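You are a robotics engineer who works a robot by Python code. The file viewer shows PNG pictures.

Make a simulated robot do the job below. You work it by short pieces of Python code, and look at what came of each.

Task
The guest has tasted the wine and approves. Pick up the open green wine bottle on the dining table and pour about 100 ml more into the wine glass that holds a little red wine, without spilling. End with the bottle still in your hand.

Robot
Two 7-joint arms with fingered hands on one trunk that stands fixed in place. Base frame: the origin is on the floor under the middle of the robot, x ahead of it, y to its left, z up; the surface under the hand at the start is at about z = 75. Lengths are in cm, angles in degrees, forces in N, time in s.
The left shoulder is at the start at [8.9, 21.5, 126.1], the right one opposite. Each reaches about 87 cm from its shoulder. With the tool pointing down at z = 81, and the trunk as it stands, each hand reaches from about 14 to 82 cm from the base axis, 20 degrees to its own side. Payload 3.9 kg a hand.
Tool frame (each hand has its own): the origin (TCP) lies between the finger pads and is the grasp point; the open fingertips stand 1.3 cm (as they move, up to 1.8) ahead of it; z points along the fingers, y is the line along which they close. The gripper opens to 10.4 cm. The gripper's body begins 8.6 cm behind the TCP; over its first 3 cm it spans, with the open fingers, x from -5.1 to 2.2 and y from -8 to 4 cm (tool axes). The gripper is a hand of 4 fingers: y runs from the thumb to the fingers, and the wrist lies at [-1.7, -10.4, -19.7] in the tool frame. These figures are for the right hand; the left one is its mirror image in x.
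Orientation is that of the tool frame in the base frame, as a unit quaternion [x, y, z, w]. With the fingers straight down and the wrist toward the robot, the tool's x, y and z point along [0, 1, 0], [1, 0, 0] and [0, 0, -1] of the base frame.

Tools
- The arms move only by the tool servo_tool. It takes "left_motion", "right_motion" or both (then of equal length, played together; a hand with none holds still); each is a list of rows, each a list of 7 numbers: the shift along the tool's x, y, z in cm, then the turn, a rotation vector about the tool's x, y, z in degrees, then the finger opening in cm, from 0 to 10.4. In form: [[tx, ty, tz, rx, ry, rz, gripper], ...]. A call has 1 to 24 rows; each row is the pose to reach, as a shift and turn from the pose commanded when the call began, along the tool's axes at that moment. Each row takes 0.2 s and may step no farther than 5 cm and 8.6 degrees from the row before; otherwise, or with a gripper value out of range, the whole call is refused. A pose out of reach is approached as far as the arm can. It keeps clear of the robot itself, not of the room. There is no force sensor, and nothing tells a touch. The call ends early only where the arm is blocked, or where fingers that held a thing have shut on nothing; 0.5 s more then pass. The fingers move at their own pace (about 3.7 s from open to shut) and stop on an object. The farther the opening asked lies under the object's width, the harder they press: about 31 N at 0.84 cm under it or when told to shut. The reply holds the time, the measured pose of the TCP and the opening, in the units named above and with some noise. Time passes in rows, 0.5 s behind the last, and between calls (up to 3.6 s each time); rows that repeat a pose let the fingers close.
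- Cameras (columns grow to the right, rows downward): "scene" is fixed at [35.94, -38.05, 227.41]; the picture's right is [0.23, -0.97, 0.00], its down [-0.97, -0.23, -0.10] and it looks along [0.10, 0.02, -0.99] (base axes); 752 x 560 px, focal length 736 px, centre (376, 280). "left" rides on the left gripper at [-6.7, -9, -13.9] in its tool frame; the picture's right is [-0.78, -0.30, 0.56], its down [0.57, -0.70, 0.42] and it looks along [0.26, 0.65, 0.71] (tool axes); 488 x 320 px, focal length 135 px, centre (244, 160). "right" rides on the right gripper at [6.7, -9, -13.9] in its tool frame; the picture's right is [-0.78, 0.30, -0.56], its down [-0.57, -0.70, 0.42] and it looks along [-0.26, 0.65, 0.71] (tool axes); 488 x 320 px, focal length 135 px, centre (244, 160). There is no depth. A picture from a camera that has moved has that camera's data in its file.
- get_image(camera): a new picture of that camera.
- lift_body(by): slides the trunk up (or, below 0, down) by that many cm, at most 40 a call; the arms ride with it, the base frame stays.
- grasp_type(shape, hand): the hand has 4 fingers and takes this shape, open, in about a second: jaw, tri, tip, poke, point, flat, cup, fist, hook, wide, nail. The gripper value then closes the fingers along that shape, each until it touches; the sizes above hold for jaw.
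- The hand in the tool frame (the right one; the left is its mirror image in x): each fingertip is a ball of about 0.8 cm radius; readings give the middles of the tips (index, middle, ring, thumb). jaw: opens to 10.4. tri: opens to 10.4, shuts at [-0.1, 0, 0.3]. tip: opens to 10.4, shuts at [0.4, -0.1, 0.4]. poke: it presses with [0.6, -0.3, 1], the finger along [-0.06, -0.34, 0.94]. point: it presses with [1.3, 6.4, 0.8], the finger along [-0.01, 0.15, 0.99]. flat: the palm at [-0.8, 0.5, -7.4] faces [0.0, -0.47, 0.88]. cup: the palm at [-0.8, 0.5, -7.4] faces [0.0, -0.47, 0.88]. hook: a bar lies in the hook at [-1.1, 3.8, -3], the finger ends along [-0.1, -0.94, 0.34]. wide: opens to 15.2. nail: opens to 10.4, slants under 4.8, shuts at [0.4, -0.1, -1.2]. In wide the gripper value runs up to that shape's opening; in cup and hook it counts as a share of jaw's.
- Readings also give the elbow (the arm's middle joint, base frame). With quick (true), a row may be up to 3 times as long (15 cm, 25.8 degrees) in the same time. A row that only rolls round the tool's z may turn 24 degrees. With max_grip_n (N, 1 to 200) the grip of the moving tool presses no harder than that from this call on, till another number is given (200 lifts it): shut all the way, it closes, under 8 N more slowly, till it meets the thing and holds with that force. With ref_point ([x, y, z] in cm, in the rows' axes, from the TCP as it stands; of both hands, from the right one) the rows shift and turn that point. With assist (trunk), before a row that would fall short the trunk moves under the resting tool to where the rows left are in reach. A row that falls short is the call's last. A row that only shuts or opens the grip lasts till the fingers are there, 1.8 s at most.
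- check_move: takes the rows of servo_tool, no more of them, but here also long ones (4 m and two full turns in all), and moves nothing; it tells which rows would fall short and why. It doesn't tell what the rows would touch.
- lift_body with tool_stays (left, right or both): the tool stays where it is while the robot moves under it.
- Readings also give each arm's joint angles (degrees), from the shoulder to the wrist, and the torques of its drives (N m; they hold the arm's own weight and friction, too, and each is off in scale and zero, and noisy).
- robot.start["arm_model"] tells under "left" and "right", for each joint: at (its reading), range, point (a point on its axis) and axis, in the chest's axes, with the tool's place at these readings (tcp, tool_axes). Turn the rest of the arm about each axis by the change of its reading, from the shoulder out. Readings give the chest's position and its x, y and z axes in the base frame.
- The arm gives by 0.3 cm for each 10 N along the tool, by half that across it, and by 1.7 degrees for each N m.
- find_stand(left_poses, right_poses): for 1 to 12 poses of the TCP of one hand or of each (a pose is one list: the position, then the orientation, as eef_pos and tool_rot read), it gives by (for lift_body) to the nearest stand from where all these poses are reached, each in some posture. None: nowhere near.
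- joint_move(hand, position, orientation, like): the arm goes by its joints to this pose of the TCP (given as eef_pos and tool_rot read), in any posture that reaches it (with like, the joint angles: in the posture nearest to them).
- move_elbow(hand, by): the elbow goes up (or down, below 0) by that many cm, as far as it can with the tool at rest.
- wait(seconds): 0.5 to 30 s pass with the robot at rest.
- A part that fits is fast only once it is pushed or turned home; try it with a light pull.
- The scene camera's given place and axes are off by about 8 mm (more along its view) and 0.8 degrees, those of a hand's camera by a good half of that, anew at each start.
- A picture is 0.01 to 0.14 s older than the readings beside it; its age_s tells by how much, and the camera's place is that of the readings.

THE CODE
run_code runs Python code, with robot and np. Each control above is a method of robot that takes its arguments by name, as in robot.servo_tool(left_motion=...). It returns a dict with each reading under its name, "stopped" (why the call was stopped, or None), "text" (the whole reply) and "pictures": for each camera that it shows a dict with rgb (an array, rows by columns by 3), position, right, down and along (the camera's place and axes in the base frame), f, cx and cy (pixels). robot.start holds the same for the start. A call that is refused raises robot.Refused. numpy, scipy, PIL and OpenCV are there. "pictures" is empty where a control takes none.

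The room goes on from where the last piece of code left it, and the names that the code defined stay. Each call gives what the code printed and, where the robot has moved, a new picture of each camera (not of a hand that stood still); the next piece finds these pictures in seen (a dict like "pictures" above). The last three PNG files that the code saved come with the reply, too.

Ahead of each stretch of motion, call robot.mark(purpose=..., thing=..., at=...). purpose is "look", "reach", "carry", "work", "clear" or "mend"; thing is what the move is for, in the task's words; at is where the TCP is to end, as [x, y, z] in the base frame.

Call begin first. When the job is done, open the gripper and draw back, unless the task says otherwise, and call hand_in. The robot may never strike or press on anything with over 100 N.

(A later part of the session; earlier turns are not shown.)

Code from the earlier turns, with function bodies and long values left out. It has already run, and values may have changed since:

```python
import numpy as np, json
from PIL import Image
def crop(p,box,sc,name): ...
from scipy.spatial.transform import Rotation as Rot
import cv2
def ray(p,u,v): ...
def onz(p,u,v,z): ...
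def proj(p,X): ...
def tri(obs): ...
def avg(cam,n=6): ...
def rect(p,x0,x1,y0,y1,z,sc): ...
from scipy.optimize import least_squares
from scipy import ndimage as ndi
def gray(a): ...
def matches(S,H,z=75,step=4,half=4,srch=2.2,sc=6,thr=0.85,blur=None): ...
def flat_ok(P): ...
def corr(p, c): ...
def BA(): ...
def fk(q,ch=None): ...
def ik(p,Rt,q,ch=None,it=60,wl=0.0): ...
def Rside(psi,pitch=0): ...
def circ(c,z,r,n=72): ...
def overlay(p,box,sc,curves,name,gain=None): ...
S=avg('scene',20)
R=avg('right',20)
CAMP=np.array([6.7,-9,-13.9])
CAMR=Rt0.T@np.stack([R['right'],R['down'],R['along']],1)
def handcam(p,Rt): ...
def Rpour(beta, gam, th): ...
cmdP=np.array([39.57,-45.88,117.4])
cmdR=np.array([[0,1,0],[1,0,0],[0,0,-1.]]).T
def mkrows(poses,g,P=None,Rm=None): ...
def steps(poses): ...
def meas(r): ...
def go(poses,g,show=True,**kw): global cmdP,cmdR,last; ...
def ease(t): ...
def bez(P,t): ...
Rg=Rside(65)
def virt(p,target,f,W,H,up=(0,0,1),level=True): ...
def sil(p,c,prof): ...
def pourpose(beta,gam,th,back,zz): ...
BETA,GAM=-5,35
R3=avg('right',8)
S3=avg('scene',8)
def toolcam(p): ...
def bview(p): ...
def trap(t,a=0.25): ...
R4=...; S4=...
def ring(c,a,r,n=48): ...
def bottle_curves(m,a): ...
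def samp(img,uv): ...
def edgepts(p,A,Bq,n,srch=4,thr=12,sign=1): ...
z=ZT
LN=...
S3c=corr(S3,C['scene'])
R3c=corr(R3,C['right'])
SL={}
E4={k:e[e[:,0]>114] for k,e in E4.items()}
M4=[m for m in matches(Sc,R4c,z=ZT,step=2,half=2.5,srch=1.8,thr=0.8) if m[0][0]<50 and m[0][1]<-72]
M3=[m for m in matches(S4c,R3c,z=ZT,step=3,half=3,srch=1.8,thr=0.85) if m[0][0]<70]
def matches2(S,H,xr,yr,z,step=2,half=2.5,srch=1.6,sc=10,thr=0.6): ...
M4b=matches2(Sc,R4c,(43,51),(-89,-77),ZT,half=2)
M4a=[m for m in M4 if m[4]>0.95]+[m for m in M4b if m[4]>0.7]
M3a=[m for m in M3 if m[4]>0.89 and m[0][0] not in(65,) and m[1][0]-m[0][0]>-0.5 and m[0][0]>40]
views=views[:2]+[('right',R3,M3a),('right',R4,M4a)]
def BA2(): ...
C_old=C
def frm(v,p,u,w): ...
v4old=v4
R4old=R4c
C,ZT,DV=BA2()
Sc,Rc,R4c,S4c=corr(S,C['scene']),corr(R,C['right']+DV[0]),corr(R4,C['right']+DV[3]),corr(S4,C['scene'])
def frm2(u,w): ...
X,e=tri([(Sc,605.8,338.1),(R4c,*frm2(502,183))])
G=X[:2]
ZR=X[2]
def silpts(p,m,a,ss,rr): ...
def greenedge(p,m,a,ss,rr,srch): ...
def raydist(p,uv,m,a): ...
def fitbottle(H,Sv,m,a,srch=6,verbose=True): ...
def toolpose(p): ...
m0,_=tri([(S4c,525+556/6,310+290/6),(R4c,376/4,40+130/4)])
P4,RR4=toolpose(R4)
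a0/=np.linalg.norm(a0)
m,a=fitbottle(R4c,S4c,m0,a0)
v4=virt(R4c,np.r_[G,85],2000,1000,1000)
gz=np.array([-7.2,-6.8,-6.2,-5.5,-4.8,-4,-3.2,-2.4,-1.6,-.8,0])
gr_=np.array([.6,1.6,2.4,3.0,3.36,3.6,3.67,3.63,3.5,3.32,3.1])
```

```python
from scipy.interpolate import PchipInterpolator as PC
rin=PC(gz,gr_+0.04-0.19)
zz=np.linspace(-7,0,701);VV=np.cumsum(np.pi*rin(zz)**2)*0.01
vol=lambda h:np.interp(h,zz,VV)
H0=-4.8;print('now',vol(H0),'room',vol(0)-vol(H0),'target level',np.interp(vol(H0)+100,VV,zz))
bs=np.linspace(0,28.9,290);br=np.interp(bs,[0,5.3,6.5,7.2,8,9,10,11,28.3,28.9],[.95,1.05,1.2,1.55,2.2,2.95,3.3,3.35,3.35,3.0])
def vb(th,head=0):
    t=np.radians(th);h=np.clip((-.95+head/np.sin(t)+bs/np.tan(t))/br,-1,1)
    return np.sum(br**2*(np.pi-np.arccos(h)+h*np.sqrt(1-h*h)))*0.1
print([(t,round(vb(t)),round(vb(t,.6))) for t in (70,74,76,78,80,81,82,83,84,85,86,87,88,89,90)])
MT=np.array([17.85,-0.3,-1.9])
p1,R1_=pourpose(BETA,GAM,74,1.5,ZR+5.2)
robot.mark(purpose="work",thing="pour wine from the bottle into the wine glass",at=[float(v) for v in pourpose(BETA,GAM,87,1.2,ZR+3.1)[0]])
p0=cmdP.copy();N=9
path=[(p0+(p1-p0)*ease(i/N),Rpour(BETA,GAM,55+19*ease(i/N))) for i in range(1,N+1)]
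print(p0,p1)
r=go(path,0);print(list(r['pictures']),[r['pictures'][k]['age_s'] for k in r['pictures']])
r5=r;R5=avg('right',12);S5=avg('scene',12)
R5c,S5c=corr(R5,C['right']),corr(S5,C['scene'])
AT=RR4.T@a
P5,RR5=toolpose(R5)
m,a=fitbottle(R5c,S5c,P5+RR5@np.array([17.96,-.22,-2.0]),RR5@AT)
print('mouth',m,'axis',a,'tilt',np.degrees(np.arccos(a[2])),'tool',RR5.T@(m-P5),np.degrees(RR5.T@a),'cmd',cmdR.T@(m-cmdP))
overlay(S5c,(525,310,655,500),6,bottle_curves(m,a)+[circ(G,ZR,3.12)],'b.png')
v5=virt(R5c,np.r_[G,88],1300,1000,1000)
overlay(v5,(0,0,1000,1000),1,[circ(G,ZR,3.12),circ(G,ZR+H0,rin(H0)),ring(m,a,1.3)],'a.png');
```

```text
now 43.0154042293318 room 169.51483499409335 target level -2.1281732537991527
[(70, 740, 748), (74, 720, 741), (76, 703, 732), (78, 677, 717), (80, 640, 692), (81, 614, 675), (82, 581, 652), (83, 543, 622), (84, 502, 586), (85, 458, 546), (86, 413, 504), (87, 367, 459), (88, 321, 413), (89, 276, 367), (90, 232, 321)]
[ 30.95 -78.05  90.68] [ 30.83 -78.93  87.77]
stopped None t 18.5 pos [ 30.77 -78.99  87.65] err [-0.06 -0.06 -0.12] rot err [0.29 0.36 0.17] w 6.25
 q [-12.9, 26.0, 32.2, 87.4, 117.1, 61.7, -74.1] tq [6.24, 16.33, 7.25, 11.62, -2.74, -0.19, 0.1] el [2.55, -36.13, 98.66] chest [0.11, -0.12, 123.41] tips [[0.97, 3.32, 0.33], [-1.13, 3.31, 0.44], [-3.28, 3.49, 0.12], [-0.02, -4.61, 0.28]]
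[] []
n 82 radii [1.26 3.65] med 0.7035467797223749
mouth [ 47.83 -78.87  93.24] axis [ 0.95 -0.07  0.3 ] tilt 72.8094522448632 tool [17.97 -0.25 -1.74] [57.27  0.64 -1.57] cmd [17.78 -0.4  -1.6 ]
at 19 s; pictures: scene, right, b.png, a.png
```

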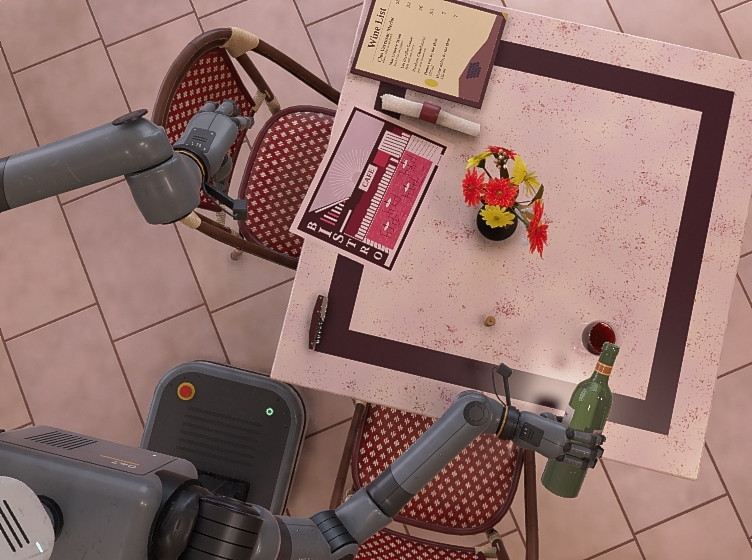

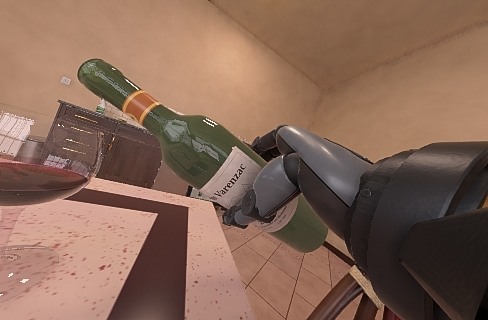

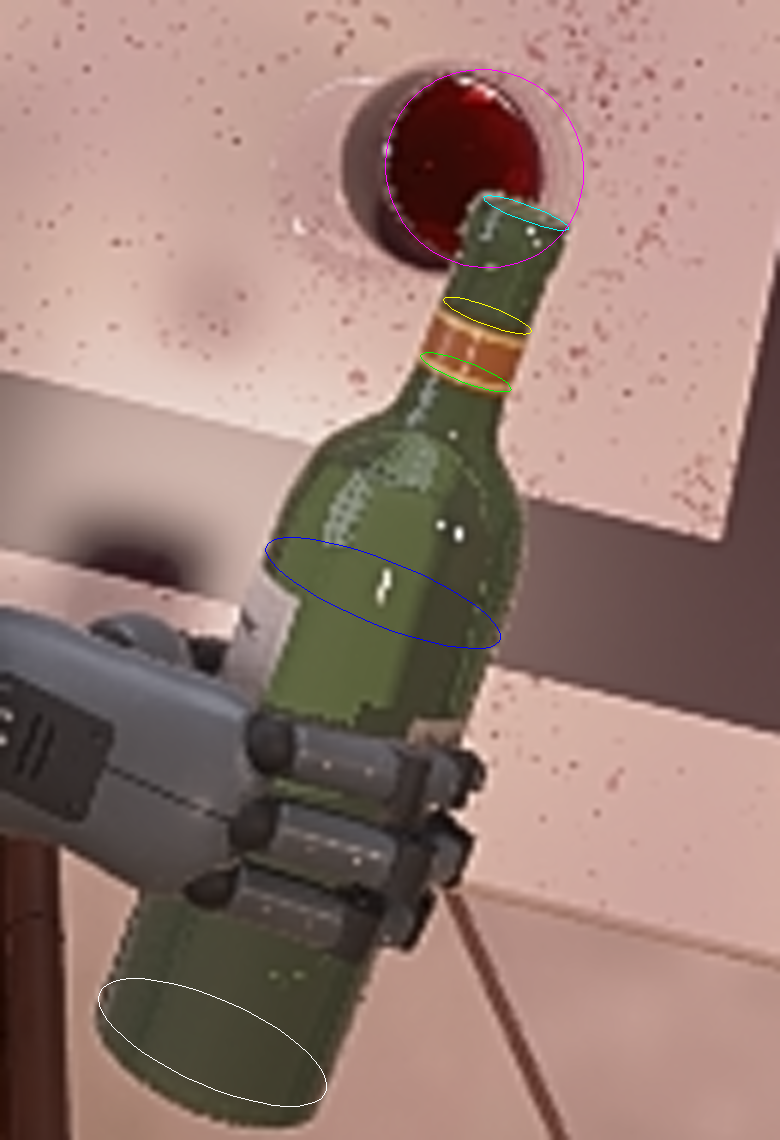

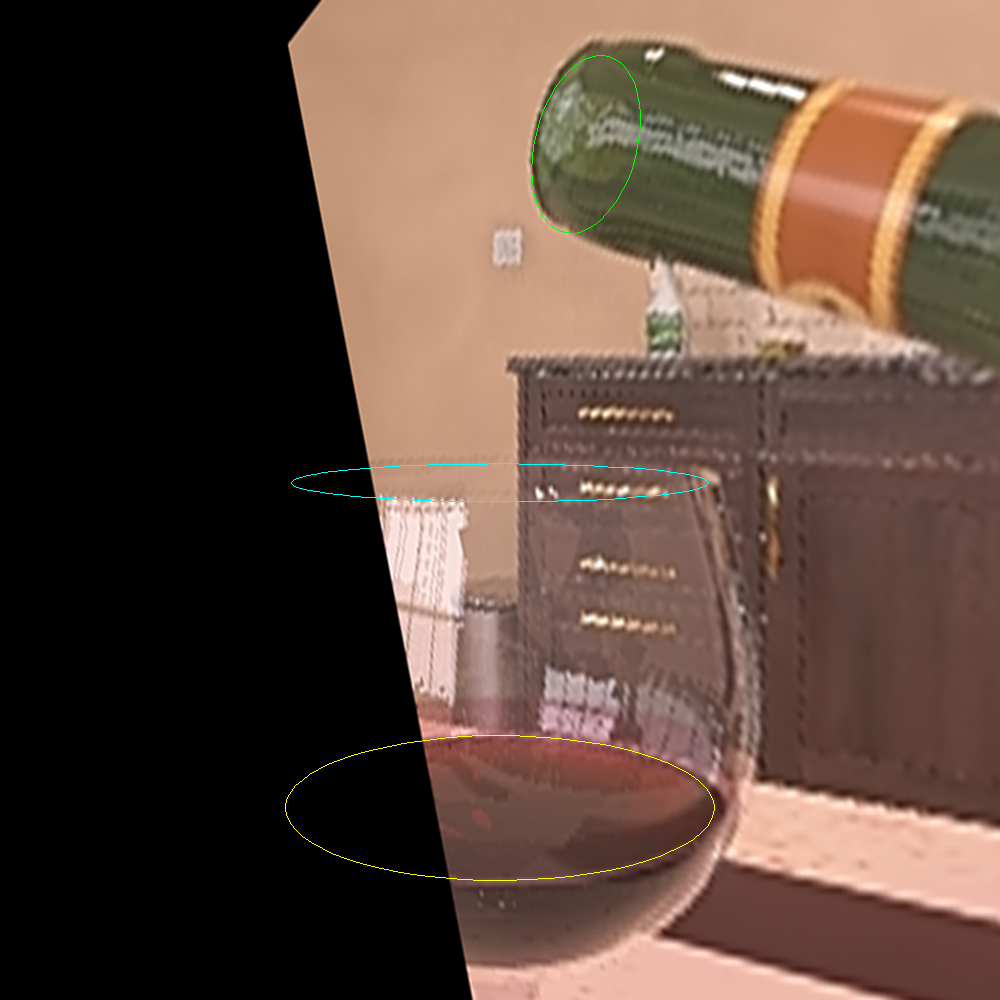

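```python
hs=np.arange(-6.0,0.6,.02);phis=np.radians(np.arange(-84,-44,3))
rr_=rin(np.minimum(hs,0))
UVg=proj(Sc,np.stack([G[0]+np.outer(np.cos(phis),rr_),G[1]+np.outer(np.sin(phis),rr_),np.tile(ZR+hs,(len(phis),1))],-1)).astype(np.float32)-.5
def lev_raw(rgb):
    pr=cv2.remap(np.asarray(rgb,np.float32)[...,1],UVg[...,0],UVg[...,1],cv2.INTER_CUBIC)
    bg=np.median(np.asarray(rgb)[322:345,626:640,1]);thr=0.5*bg;o=[]
    for row in pr:
        k=np.nonzero(row<thr)[0]
        if len(k):o.append(hs[k[-1]])
    o=np.sort(o);return float(np.mean(o[3:-3])) if len(o)>7 else np.nan
t=[]
for i in range(6):
    g=robot.get_image(camera='scene');t.append(lev_raw(g['pictures']['scene']['rgb']))
print(t,lev_raw(S5['rgb']),lev_raw(S['rgb']),g['text'],[k for k in g])
# wine in the bottle, from the front tip of its surface
o,d=ray(S5c,525+412/6,310+432/6)
for tt in np.arange(150,130,-.02):
    X=o+d*tt;s_=(m-X)@a;rad=np.linalg.norm(X-m+a*s_)
    if 0<s_<28 and rad<np.interp(s_,bs,br):break
th=np.degrees(np.arccos(a[2]));print(X,s_,vb(th,X[2]-(m[2]-.95*np.sin(np.radians(th)))))
overlay(S5c,(562,308,632,368),15,[circ(G,ZR,2.95),circ(G,ZR+H0,rin(H0)),circ(G,ZR-2.13,rin(-2.13))],'b.png');
```

```text
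[-4.57500000000003, -4.57500000000003, -4.57500000000003, -4.57500000000003, -4.577500000000031, -4.57500000000003] -4.57500000000003 -4.57500000000003 taken ['stopped', 'text', 'taken', 'pictures']
[ 40.73 -78.16  88.59] 8.187599380540759 455.75868156141837
at 19 s; pictures: b.png
```

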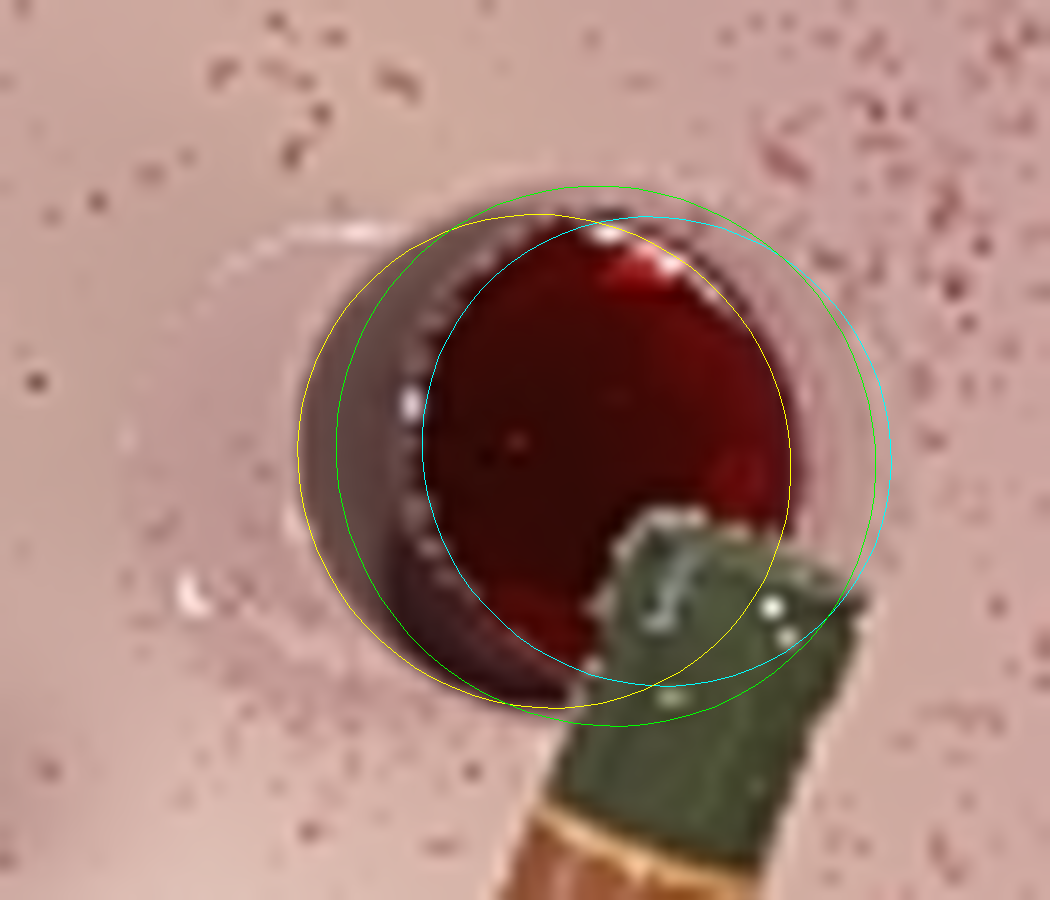

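```python
rr_=rin(np.minimum(hs,0))+0.14
UVg=proj(Sc,np.stack([G[0]+np.outer(np.cos(phis),rr_),G[1]+np.outer(np.sin(phis),rr_),np.tile(ZR+hs,(len(phis),1))],-1)).astype(np.float32)-.5
h00=lev_raw(S5['rgb']);print('h00',h00)
MT=np.array([17.78,-0.42,-1.55])
def PP(th):
    return pourpose(BETA,GAM,th,np.interp(th,[74,84],[1.5,1.3]),ZR+np.interp(th,[74,84],[4.93,3.1]))
TH=74.;LOG=[];CMD=[];FR=[]
def tilt(ths):
    global TH
    r=go([PP(t) for t in ths],0,show=False)
    CMD.append((r['clock'],TH,list(ths)));TH=ths[-1]
    ps=robot.get_image(camera='scene')['pictures']['scene'];ph=robot.get_image(camera='right')['pictures']['right']
    h=lev_raw(ps['rgb']);V=vol(h)-vol(h00)
    LOG.append((r['clock'],TH,V));FR.append((ps,ph,r))
    print(r['clock'],round(TH,2),'h',round(h,2),'V',round(V,1),'w',r['right_grip_width'],r['right_joint torques'],ps['age_s'])
    return V,r
def hview(ph,f=900,W=420,H=760,zc=87.6): return virt(corr(ph,C['right']),np.r_[G-[1.2,0],zc],f,W,H)
def sheet(fr,name):
    a=np.hstack([hview(f[1])['rgb'] for f in fr])
    b=np.hstack([cv2.resize(np.asarray(f[0]['rgb'])[310:380,570:640],None,fx=6,fy=6,interpolation=cv2.INTER_CUBIC) for f in fr])
    Image.fromarray(np.vstack([a,b]).astype(np.uint8)).save(name)
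try:
    V,r=tilt([74+10*ease(i/10) for i in range(1,11)])
    while V<3 and TH<89.5 and not r['stopped']:
        V,r=tilt([TH+.25,TH+.5,TH+.75])
    if not V<30: V,r=tilt([TH-1.5,TH-3])
except Exception as ex:
    print('error',ex);go([PP(TH-2),PP(TH-4)],0);TH-=4
sheet(FR[-3:],'a.png')
```

```text
h00 -4.7825000000000255
21.8 84.0 h -4.78 V 0.0 w 6.25 [6.09, 15.59, 7.89, 11.37, -2.68, -0.12, 0.07] 0.066
23.3 84.75 h -4.78 V 0.0 w 6.25 [6.35, 16.33, 7.81, 11.18, -2.84, -0.2, 0.11] 0.072
24.9 85.5 h -4.78 V 0.0 w 6.25 [5.97, 15.99, 7.99, 11.5, -2.81, -0.2, 0.06] 0.098
26.4 86.25 h -4.61 V 5.6 w 6.25 [6.79, 16.92, 7.98, 11.47, -2.9, -0.37, 0.16] 0.057
at 27 s; pictures: scene, right, a.png
```

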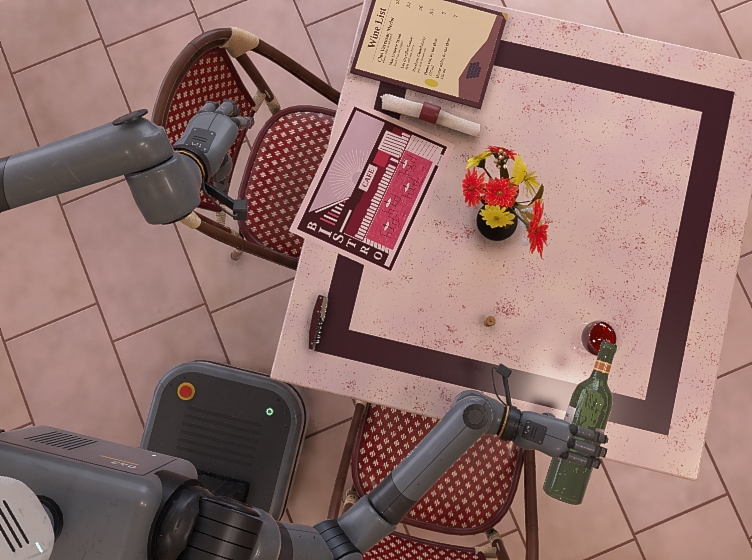

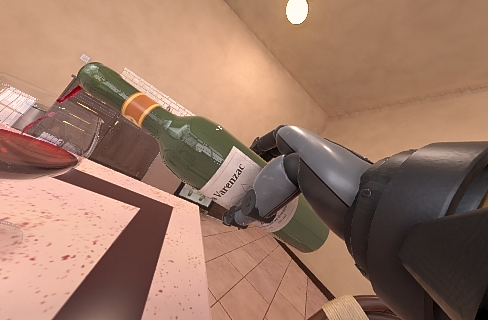

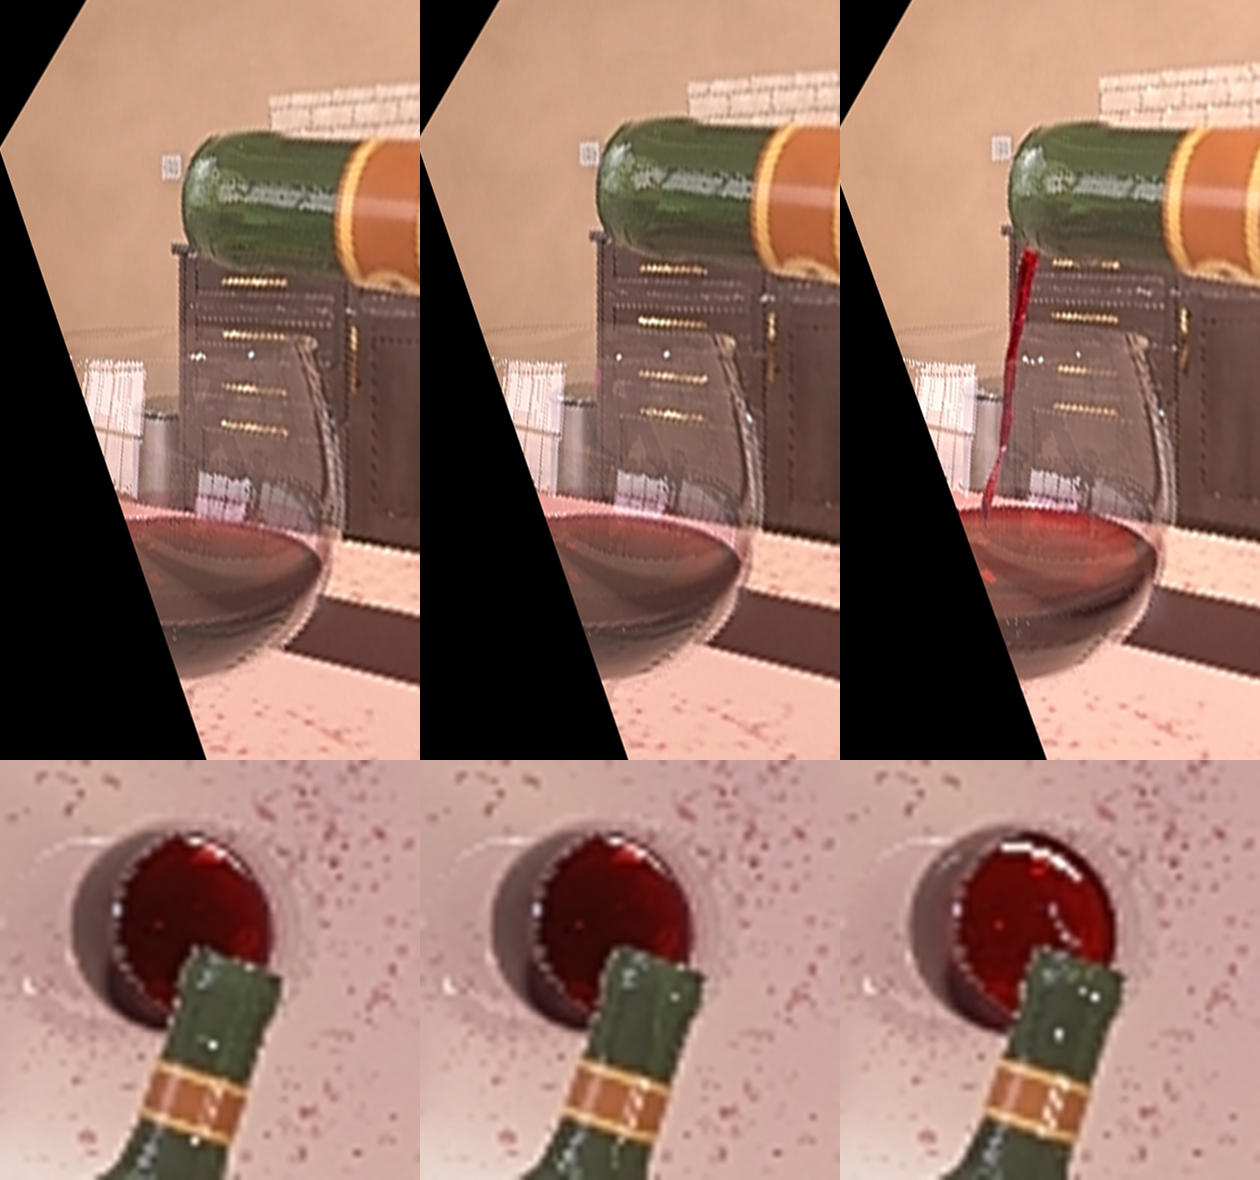

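```python
def cut():
    return tilt([TH-d for d in (1.2,3.5,6.5,9.5,11.5,12.5)])
def flow():
    return (LOG[-1][2]-LOG[-2][2])/(LOG[-1][0]-LOG[-2][0])
done=False
try:
    for k in range(8):
        tgt=min(TH+0.6,87.7) if TH<87.69 else TH+0.12
        V,r=tilt(list(np.linspace(TH,tgt,5)[1:]))
        Q=flow()
        if r['stopped'] or not V+Q*1.5<95: cut();done=True;break
        if V+Q*3.5>80: break
except Exception as ex:
    print('error',ex);go([PP(TH-2),PP(TH-4)],0);TH-=4
print(done,TH)
def gview(ph,levels,name=None):
    v=virt(corr(ph,C['right']),np.r_[G-[1.5,0],85.6],1700,560,800)
    return overlay(v,(0,0,560,800),1,[circ(G,ZR,3.12)]+[circ(G,ZR+h,rin(h)) for h in levels],name)
im=Image.new('RGB',(1680,800))
for i,f in enumerate(FR[-3:]): im.paste(gview(f[1],[lev_raw(f[0]['rgb']),-2.13]),(560*i,0))
im.save('b.png');sheet(FR[-3:],'a.png')
```

```text
32.0 86.85 h -4.34 V 15.3 w 6.21 [6.1, 16.14, 7.62, 11.53, -2.73, -0.28, 0.07] 0.094
33.9 87.45 h -4.07 V 25.2 w 6.21 [6.18, 15.83, 7.92, 11.16, -2.77, -0.26, 0.1] 0.097
35.7 87.7 h -3.54 V 45.0 w 6.21 [6.0, 15.51, 8.13, 11.27, -2.75, -0.31, 0.11] 0.106
False 87.7
at 36 s; pictures: scene, b.png, a.png
```

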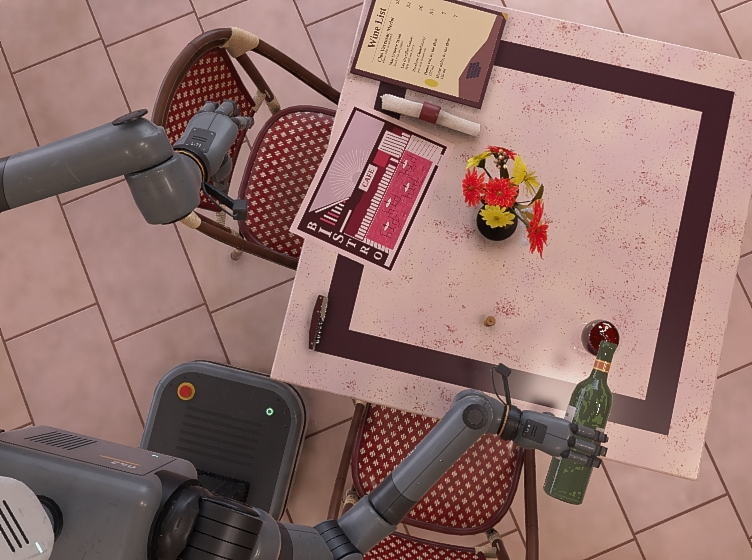

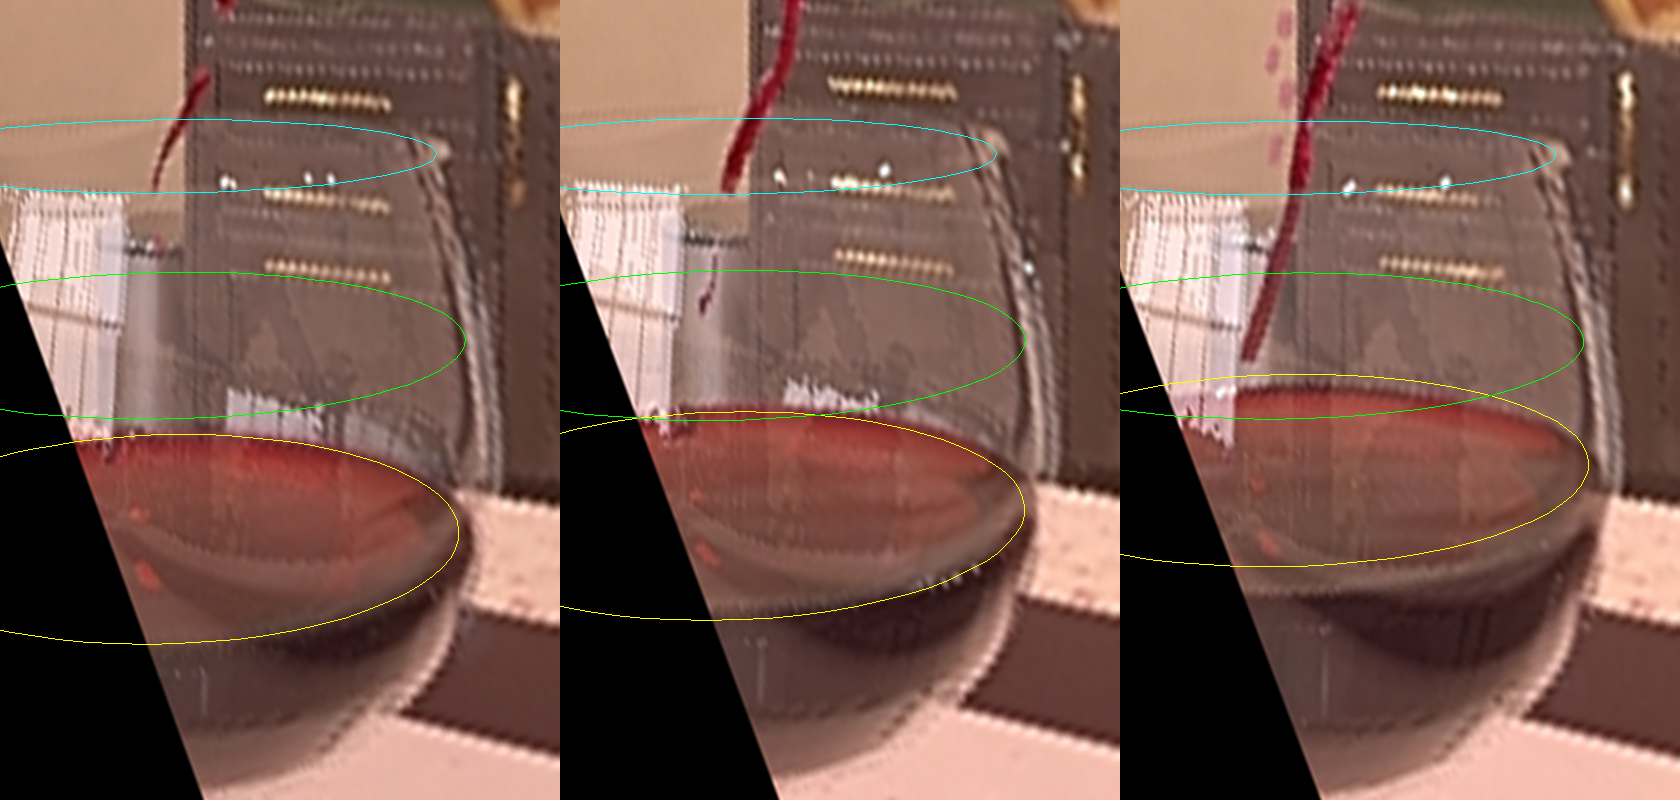

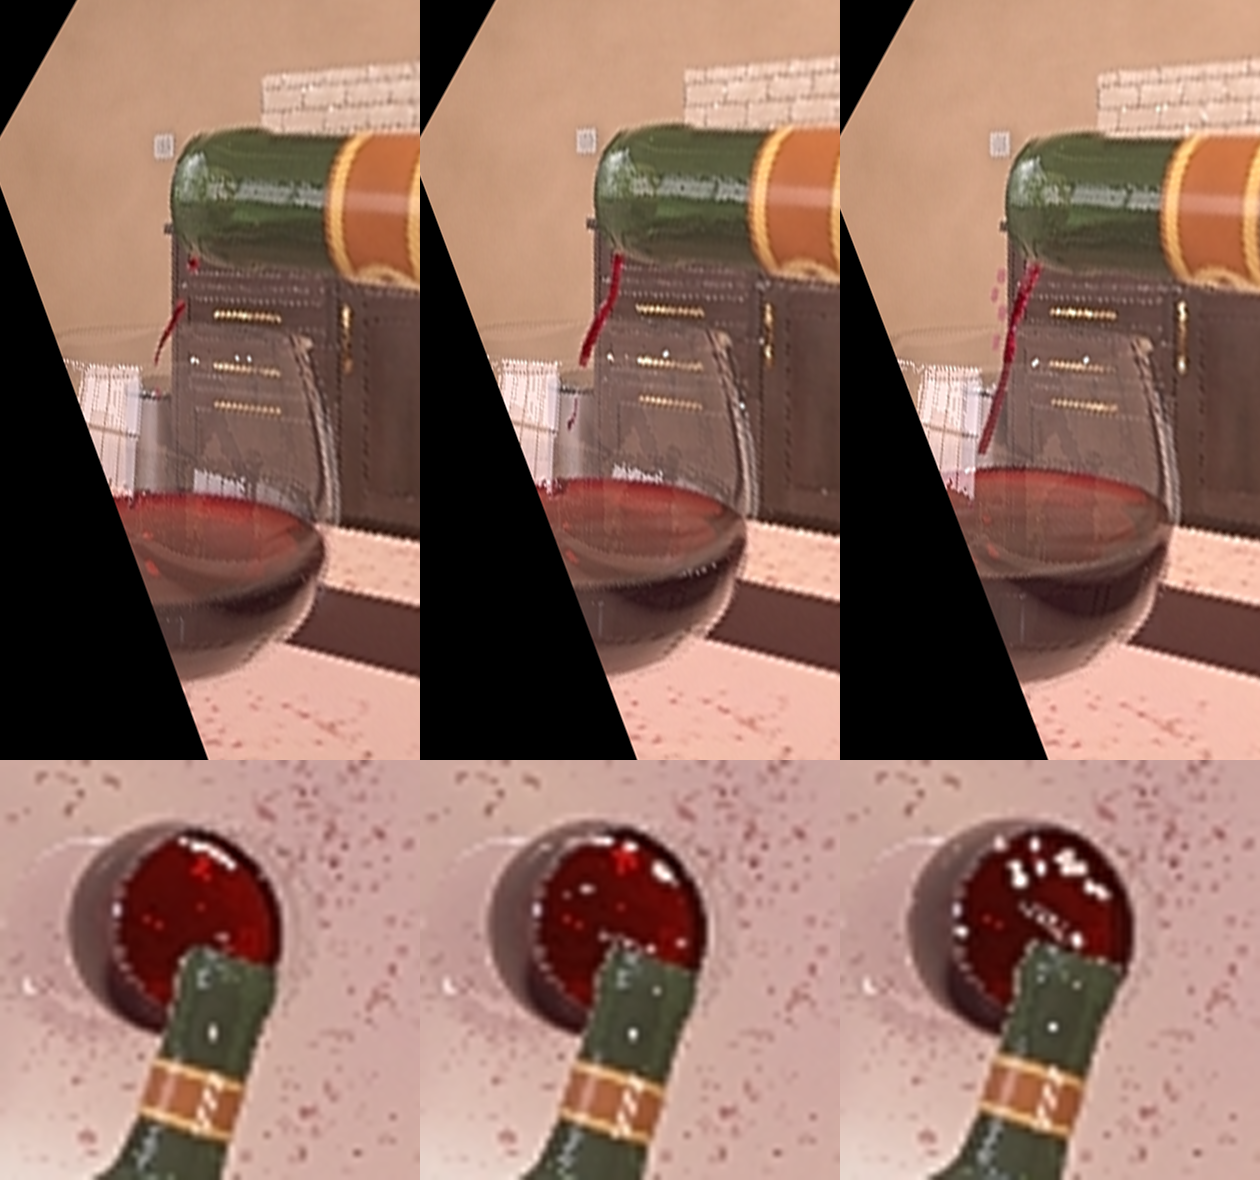

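```python
dP=[];dR=[]
for (t_,th_,V_),f in zip(LOG,FR):
    p_,r_=toolpose(f[1]);pc,rc=PP(th_);dP.append(p_-pc);dR.append(Rot.from_matrix(r_@rc.T).as_rotvec())
print(np.array(dP),np.degrees(dR))
dP=np.mean(dP,0);dR=Rot.from_rotvec(np.mean(dR,0)).as_matrix()
def smoothcam(ph,th):
    pc,rc=PP(th);q=handcam(pc+dP,dR@rc);q['rgb']=ph['rgb'];return q
hh=np.arange(-5.6,-0.2,.02)
def lev_hand(ph,th):
    q=corr(smoothcam(ph,th),C['right']);d=G-q['position'][:2];az=np.arctan2(d[1],d[0])
    ph_=az-np.radians(np.arange(12,50,2.))
    X=np.stack([G[0]-.1+np.outer(np.cos(ph_),rin(hh)),G[1]+np.outer(np.sin(ph_),rin(hh)),np.tile(ZR+hh,(len(ph_),1))],-1)
    uv=proj(q,X).astype(np.float32)-.5
    pr=cv2.remap(np.asarray(ph['rgb'],np.float32),uv[...,0],uv[...,1],cv2.INTER_LINEAR)
    red=np.median((pr[...,0]-pr[...,1])/(pr[...,0]+1),0);red=ndi.gaussian_filter1d(red,2)
    k=red.argmax();base=np.median(red[min(k+30,len(hh)-5):]);thr=(red[k]+base)/2
    j=k
    while j<len(hh)-1 and red[j]>thr:j+=1
    return hh[j],red[k]-base
res_=[lev_hand(f[1],l[1]) for f,l in zip(FR,LOG)]
hb=np.mean([x[0] for x in res_[:3]])
Vh=[vol(x[0]-hb+H0)-vol(H0) for x in res_];print(np.array(res_).T,hb,np.array(Vh))
ok=np.all(abs(np.array(Vh)-[0,0,0,5,15,26,37])<8);print('ok',ok)
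HL=[(l[0],v) for l,v in zip(LOG,Vh)]
def tilt2(ths):
    V,r=tilt(ths);h,c=lev_hand(FR[-1][1],TH);v=vol(h-hb+H0)-vol(H0);HL.append((r['clock'],v))
    Q=(HL[-1][1]-HL[-2][1])/(HL[-1][0]-HL[-2][0]);print('   hand h',round(h,2),'c',round(c,2),'V',round(v,1),'Q',round(Q,1))
    return v,Q,c,V,r
if ok:
  try:
    for k in range(8):
        step=0.55 if k<2 else 0.3
        v,Q,c,V,r=tilt2(list(np.linspace(TH,TH+step,5)[1:]))
        if r['stopped'] or c<0.07 or V>115: cut();done=True;break
        Q=max(Q,3);left=(100-v)/Q-0.9
        if left<2.0:
            n=int(np.clip(round(left/.2),0,10));t1=TH+0.03*n
            tilt2([TH+0.03*(i+1) for i in range(n)]+[t1-d for d in (1.2,3.5,6.5,9.5,12,13.5,14)]);done=True;break
  except Exception as ex:
    print('error',ex);go([PP(TH-2),PP(TH-4)],0);TH-=4
print(done,TH)
im=Image.new('RGB',(1680,800))
for i,(f,l) in enumerate(zip(FR[-3:],LOG[-3:])): im.paste(gview(smoothcam(f[1],l[1]),[lev_hand(f[1],l[1])[0],-2.13]),(560*i,0))
im.save('b.png');sheet(FR[-3:],'a.png')
```

```text
[[-0.13  0.05 -0.  ]
 [-0.12 -0.24  0.03]
 [-0.1  -0.16  0.08]
 [ 0.06 -0.1   0.1 ]
 [ 0.   -0.09 -0.01]
 [-0.04 -0.11  0.04]
 [ 0.03  0.08 -0.09]] [[ 0.36 -0.07 -0.07]
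 [-0.06  0.01  0.01]
 [ 0.04 -0.38  0.07]
 [-0.03 -0.06  0.01]
 [ 0.32 -0.06  0.09]
 [ 0.02 -0.26  0.11]
 [ 0.23  0.04  0.03]]
[[-4.68 -4.78 -4.92 -4.68 -4.24 -4.06 -3.46]
 [ 0.22  0.23  0.24  0.43  0.42  0.4   0.32]] -4.79333333333335 [ 3.72  0.43 -4.04  3.72 19.07 25.7  48.51]
ok False
False 87.7
at 36 s; pictures: b.png, a.png
```

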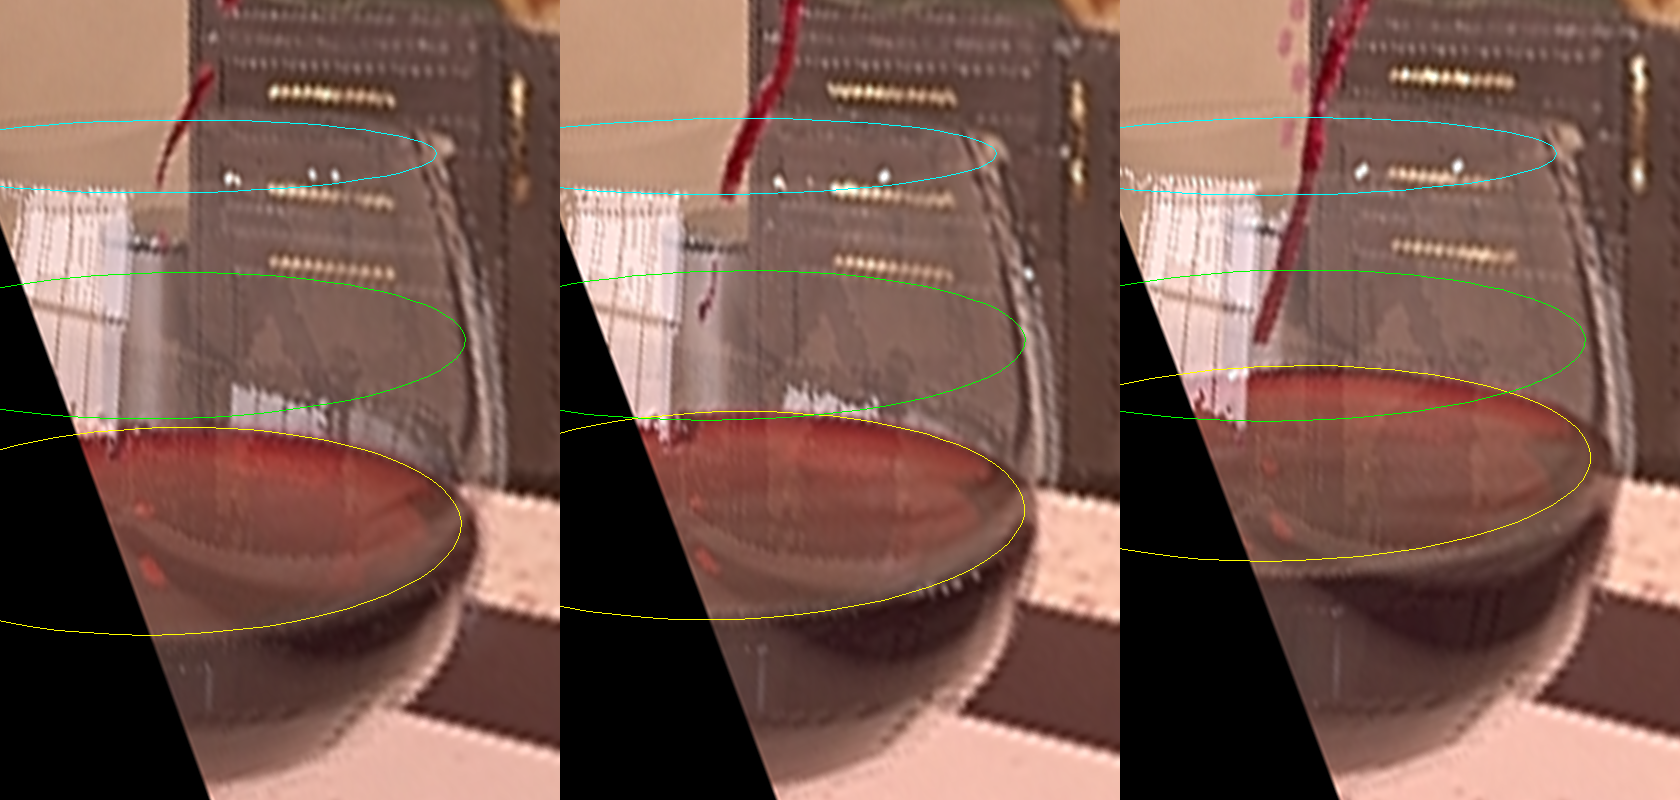

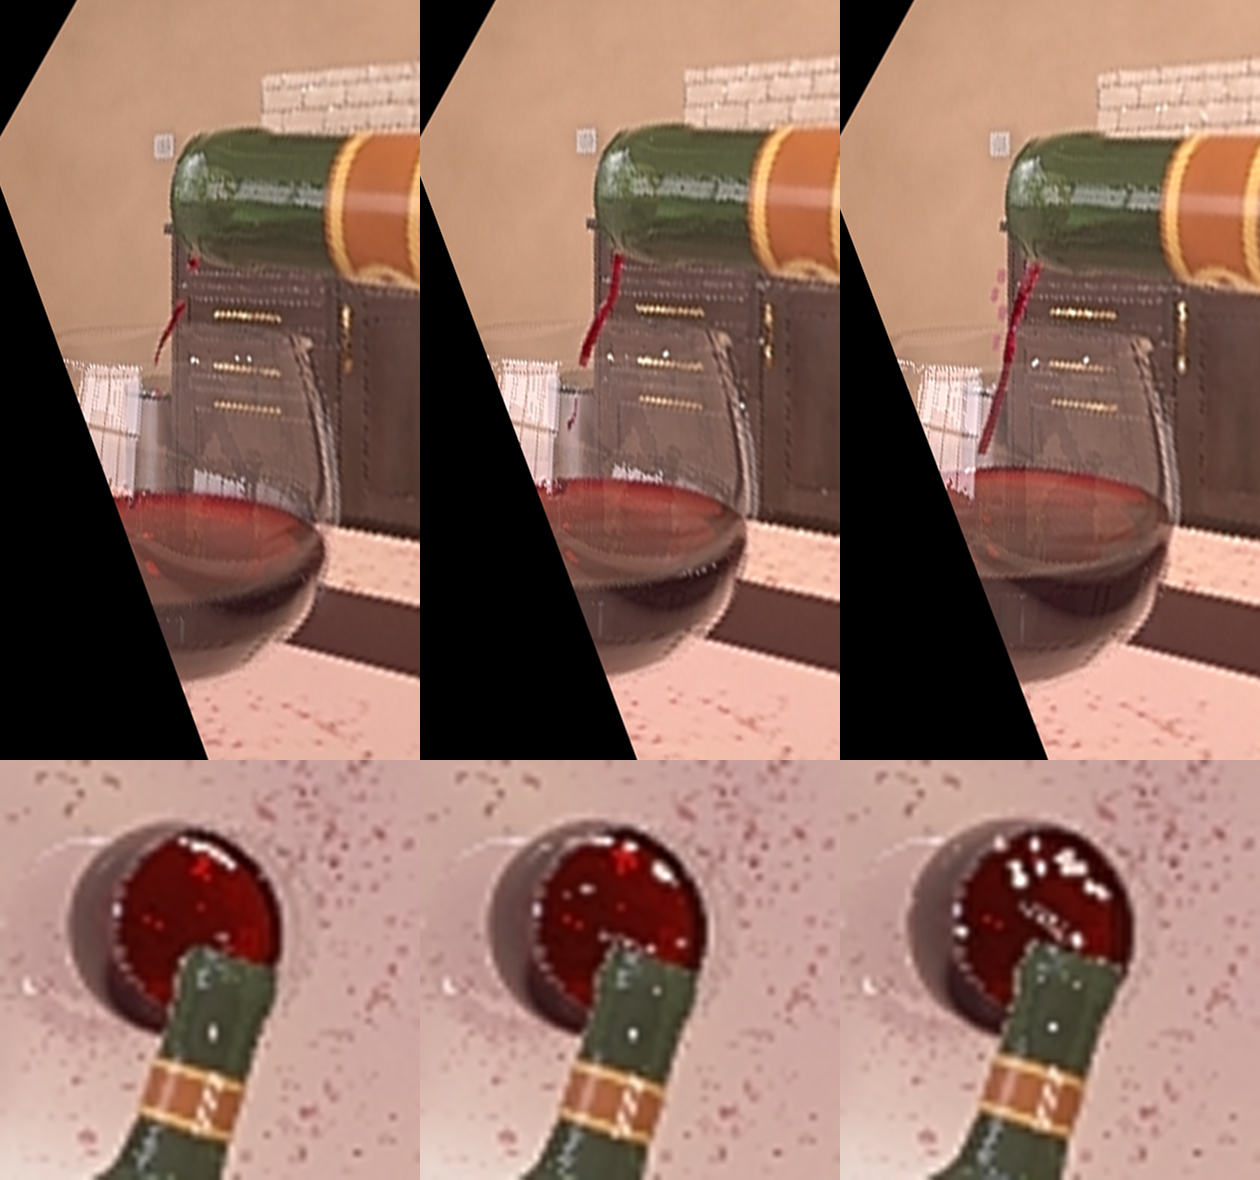

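```python
def bottom(q):
    v=virt(q,np.r_[G,81.3],1700,300,160);g=v['rgb'][...,0];o=[]
    for c in range(150+55,150+125,5):
        pr=ndi.gaussian_filter1d(g[:,c-2:c+3].mean(1),3);o.append(np.gradient(pr)[5:-5].argmax()+5)
    return np.mean(o),v
def lev_hand(ph,th=None):
    q=corr(ph,C['right']);d=G-q['position'][:2];az=np.arctan2(d[1],d[0])
    db=(bottom(q)[0]-B0)/1700*np.linalg.norm(d)
    ph_=az-np.radians(np.arange(12,50,2.))
    X=np.stack([G[0]-.1+np.outer(np.cos(ph_),rin(hh)),G[1]+np.outer(np.sin(ph_),rin(hh)),np.tile(ZR+hh-db,(len(ph_),1))],-1)
    uv=proj(q,X).astype(np.float32)-.5
    pr=cv2.remap(np.asarray(ph['rgb'],np.float32),uv[...,0],uv[...,1],cv2.INTER_LINEAR)
    red=np.median((pr[...,0]-pr[...,1])/(pr[...,0]+1),0);red=ndi.gaussian_filter1d(red,2)
    k=red.argmax();base=np.median(red[min(k+30,len(hh)-5):]);thr=(red[k]+base)/2
    j=k
    while j<len(hh)-1 and red[j]>thr:j+=1
    return hh[j],red[k]-base
bb=[bottom(corr(f[1],C['right'])) for f in FR];print([b[0] for b in bb]);B0=np.mean([b[0] for b in bb])
Image.fromarray(np.hstack([b[1]['rgb'] for b in bb[2:]]).astype(np.uint8)).save('a.png')
res_=[lev_hand(f[1]) for f in FR];hb=np.mean([x[0] for x in res_[:3]])
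Vh=[vol(x[0]-hb+H0)-vol(H0) for x in res_];print(np.array(res_).T,hb,np.array(Vh))
```

```text
[np.float64(111.71428571428571), np.float64(106.14285714285714), np.float64(111.35714285714286), np.float64(107.21428571428571), np.float64(114.0), np.float64(103.35714285714286), np.float64(119.07142857142857)]
[[-4.76 -4.78 -4.74 -4.64 -4.26 -4.06 -3.58]
 [ 0.22  0.23  0.24  0.43  0.42  0.4   0.32]] -4.7600000000000176 [ 0.   -0.65  0.65  3.94 17.14 24.46 42.6 ]
at 36 s; pictures: a.png
```

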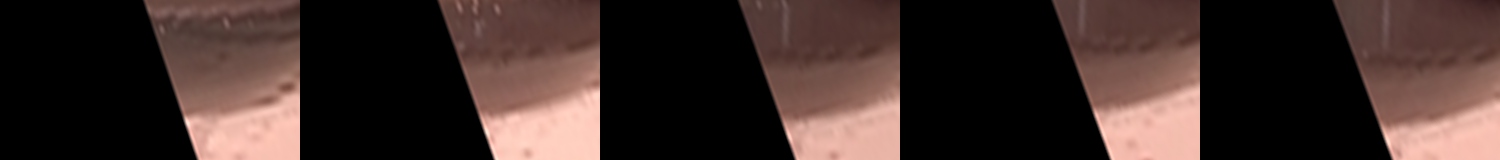

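```python
def bottom(q):
    v=virt(q,np.r_[G,81.3],1700,300,160);g=v['rgb'][...,0];o=[]
    for c in range(150+90,150+145,4):
        pr=ndi.gaussian_filter1d(g[:,c-2:c+3].mean(1),3);o.append(np.gradient(pr)[5:-5].argmax()+5)
    return np.mean(o),v
B0=np.mean([bottom(corr(f[1],C['right']))[0] for f in FR]);hb=np.mean([lev_hand(f[1])[0] for f in FR[:3]])
VH=lambda ph:vol(lev_hand(ph)[0]-hb+H0)-vol(H0)
HL=[(l[0],VH(f[1])) for l,f in zip(LOG,FR)];print(np.array(HL).T)
ph=robot.get_image(camera='right')['pictures']['right'];v=VH(ph);print('now',v)
Q=5;first=True
try:
    for k in range(9):
        left=(100-v)/max(Q,4)-0.8
        if left<1.9:
            n=int(np.clip(round(left/.2),0,10));t1=TH+0.03*n
            tilt2([TH+0.03*(i+1) for i in range(n)]+[t1-d for d in (1.2,3.5,6.5,9.5,12,13.5,14)]);done=True;break
        step=0.45 if v<65 else 0.25
        vp=v;v,Qn,c,V,r=tilt2(list(np.linspace(TH,TH+step,4)[1:]))
        Q=0.5*Q+0.5*(v-vp)/1.55
        if r['stopped'] or c<0.07 or V>120: cut();done=True;break
except Exception as ex:
    print('error',ex);go([PP(TH-2),PP(TH-4)],0);TH-=4
print(done,TH)
im=Image.new('RGB',(1680,800))
for i,f in enumerate(FR[-3:]): im.paste(gview(f[1],[lev_hand(f[1])[0],-2.13]),(560*i,0))
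im.save('b.png');sheet(FR[-3:],'a.png')
```

```text
[[21.8  23.3  24.9  26.4  32.   33.9  35.7 ]
 [ 0.   -0.65  0.65  3.28 17.14 24.46 42.6 ]]
now 66.65339062551627
41.3 87.95 h -2.87 V 71.1 w 6.21 [6.04, 16.1, 7.92, 10.98, -2.69, -0.25, 0.12] 0.093
   hand h -2.84 c 0.31 V 71.3 Q 5.1
42.9 88.2 h -2.72 V 77.0 w 6.21 [5.8, 15.4, 8.13, 11.12, -2.61, -0.32, 0.05] 0.072
   hand h -2.7 c 0.31 V 76.7 Q 3.4
44.5 88.45 h -2.51 V 85.0 w 6.22 [6.59, 16.18, 7.83, 11.05, -2.64, -0.3, 0.07] 0.071
   hand h -2.64 c 0.27 V 79.0 Q 1.4
46.1 88.7 h -2.41 V 89.0 w 6.22 [5.84, 15.52, 7.98, 11.11, -2.66, -0.31, 0.08] 0.067
   hand h -2.4 c 0.28 V 88.2 Q 5.7
47.6 88.95 h -2.31 V 92.5 w 6.22 [6.64, 15.31, 7.63, 10.97, -2.71, -0.3, 0.1] 0.103
   hand h -2.22 c 0.28 V 95.1 Q 4.6
50.4 75.01 h -2.23 V 95.7 w 6.22 [5.95, 15.05, 6.87, 11.26, -2.71, -0.17, 0.09] 0.075
   hand h -2.14 c 0.29 V 98.1 Q 1.1
True 75.01
at 50 s; pictures: scene, right, b.png, a.png
```

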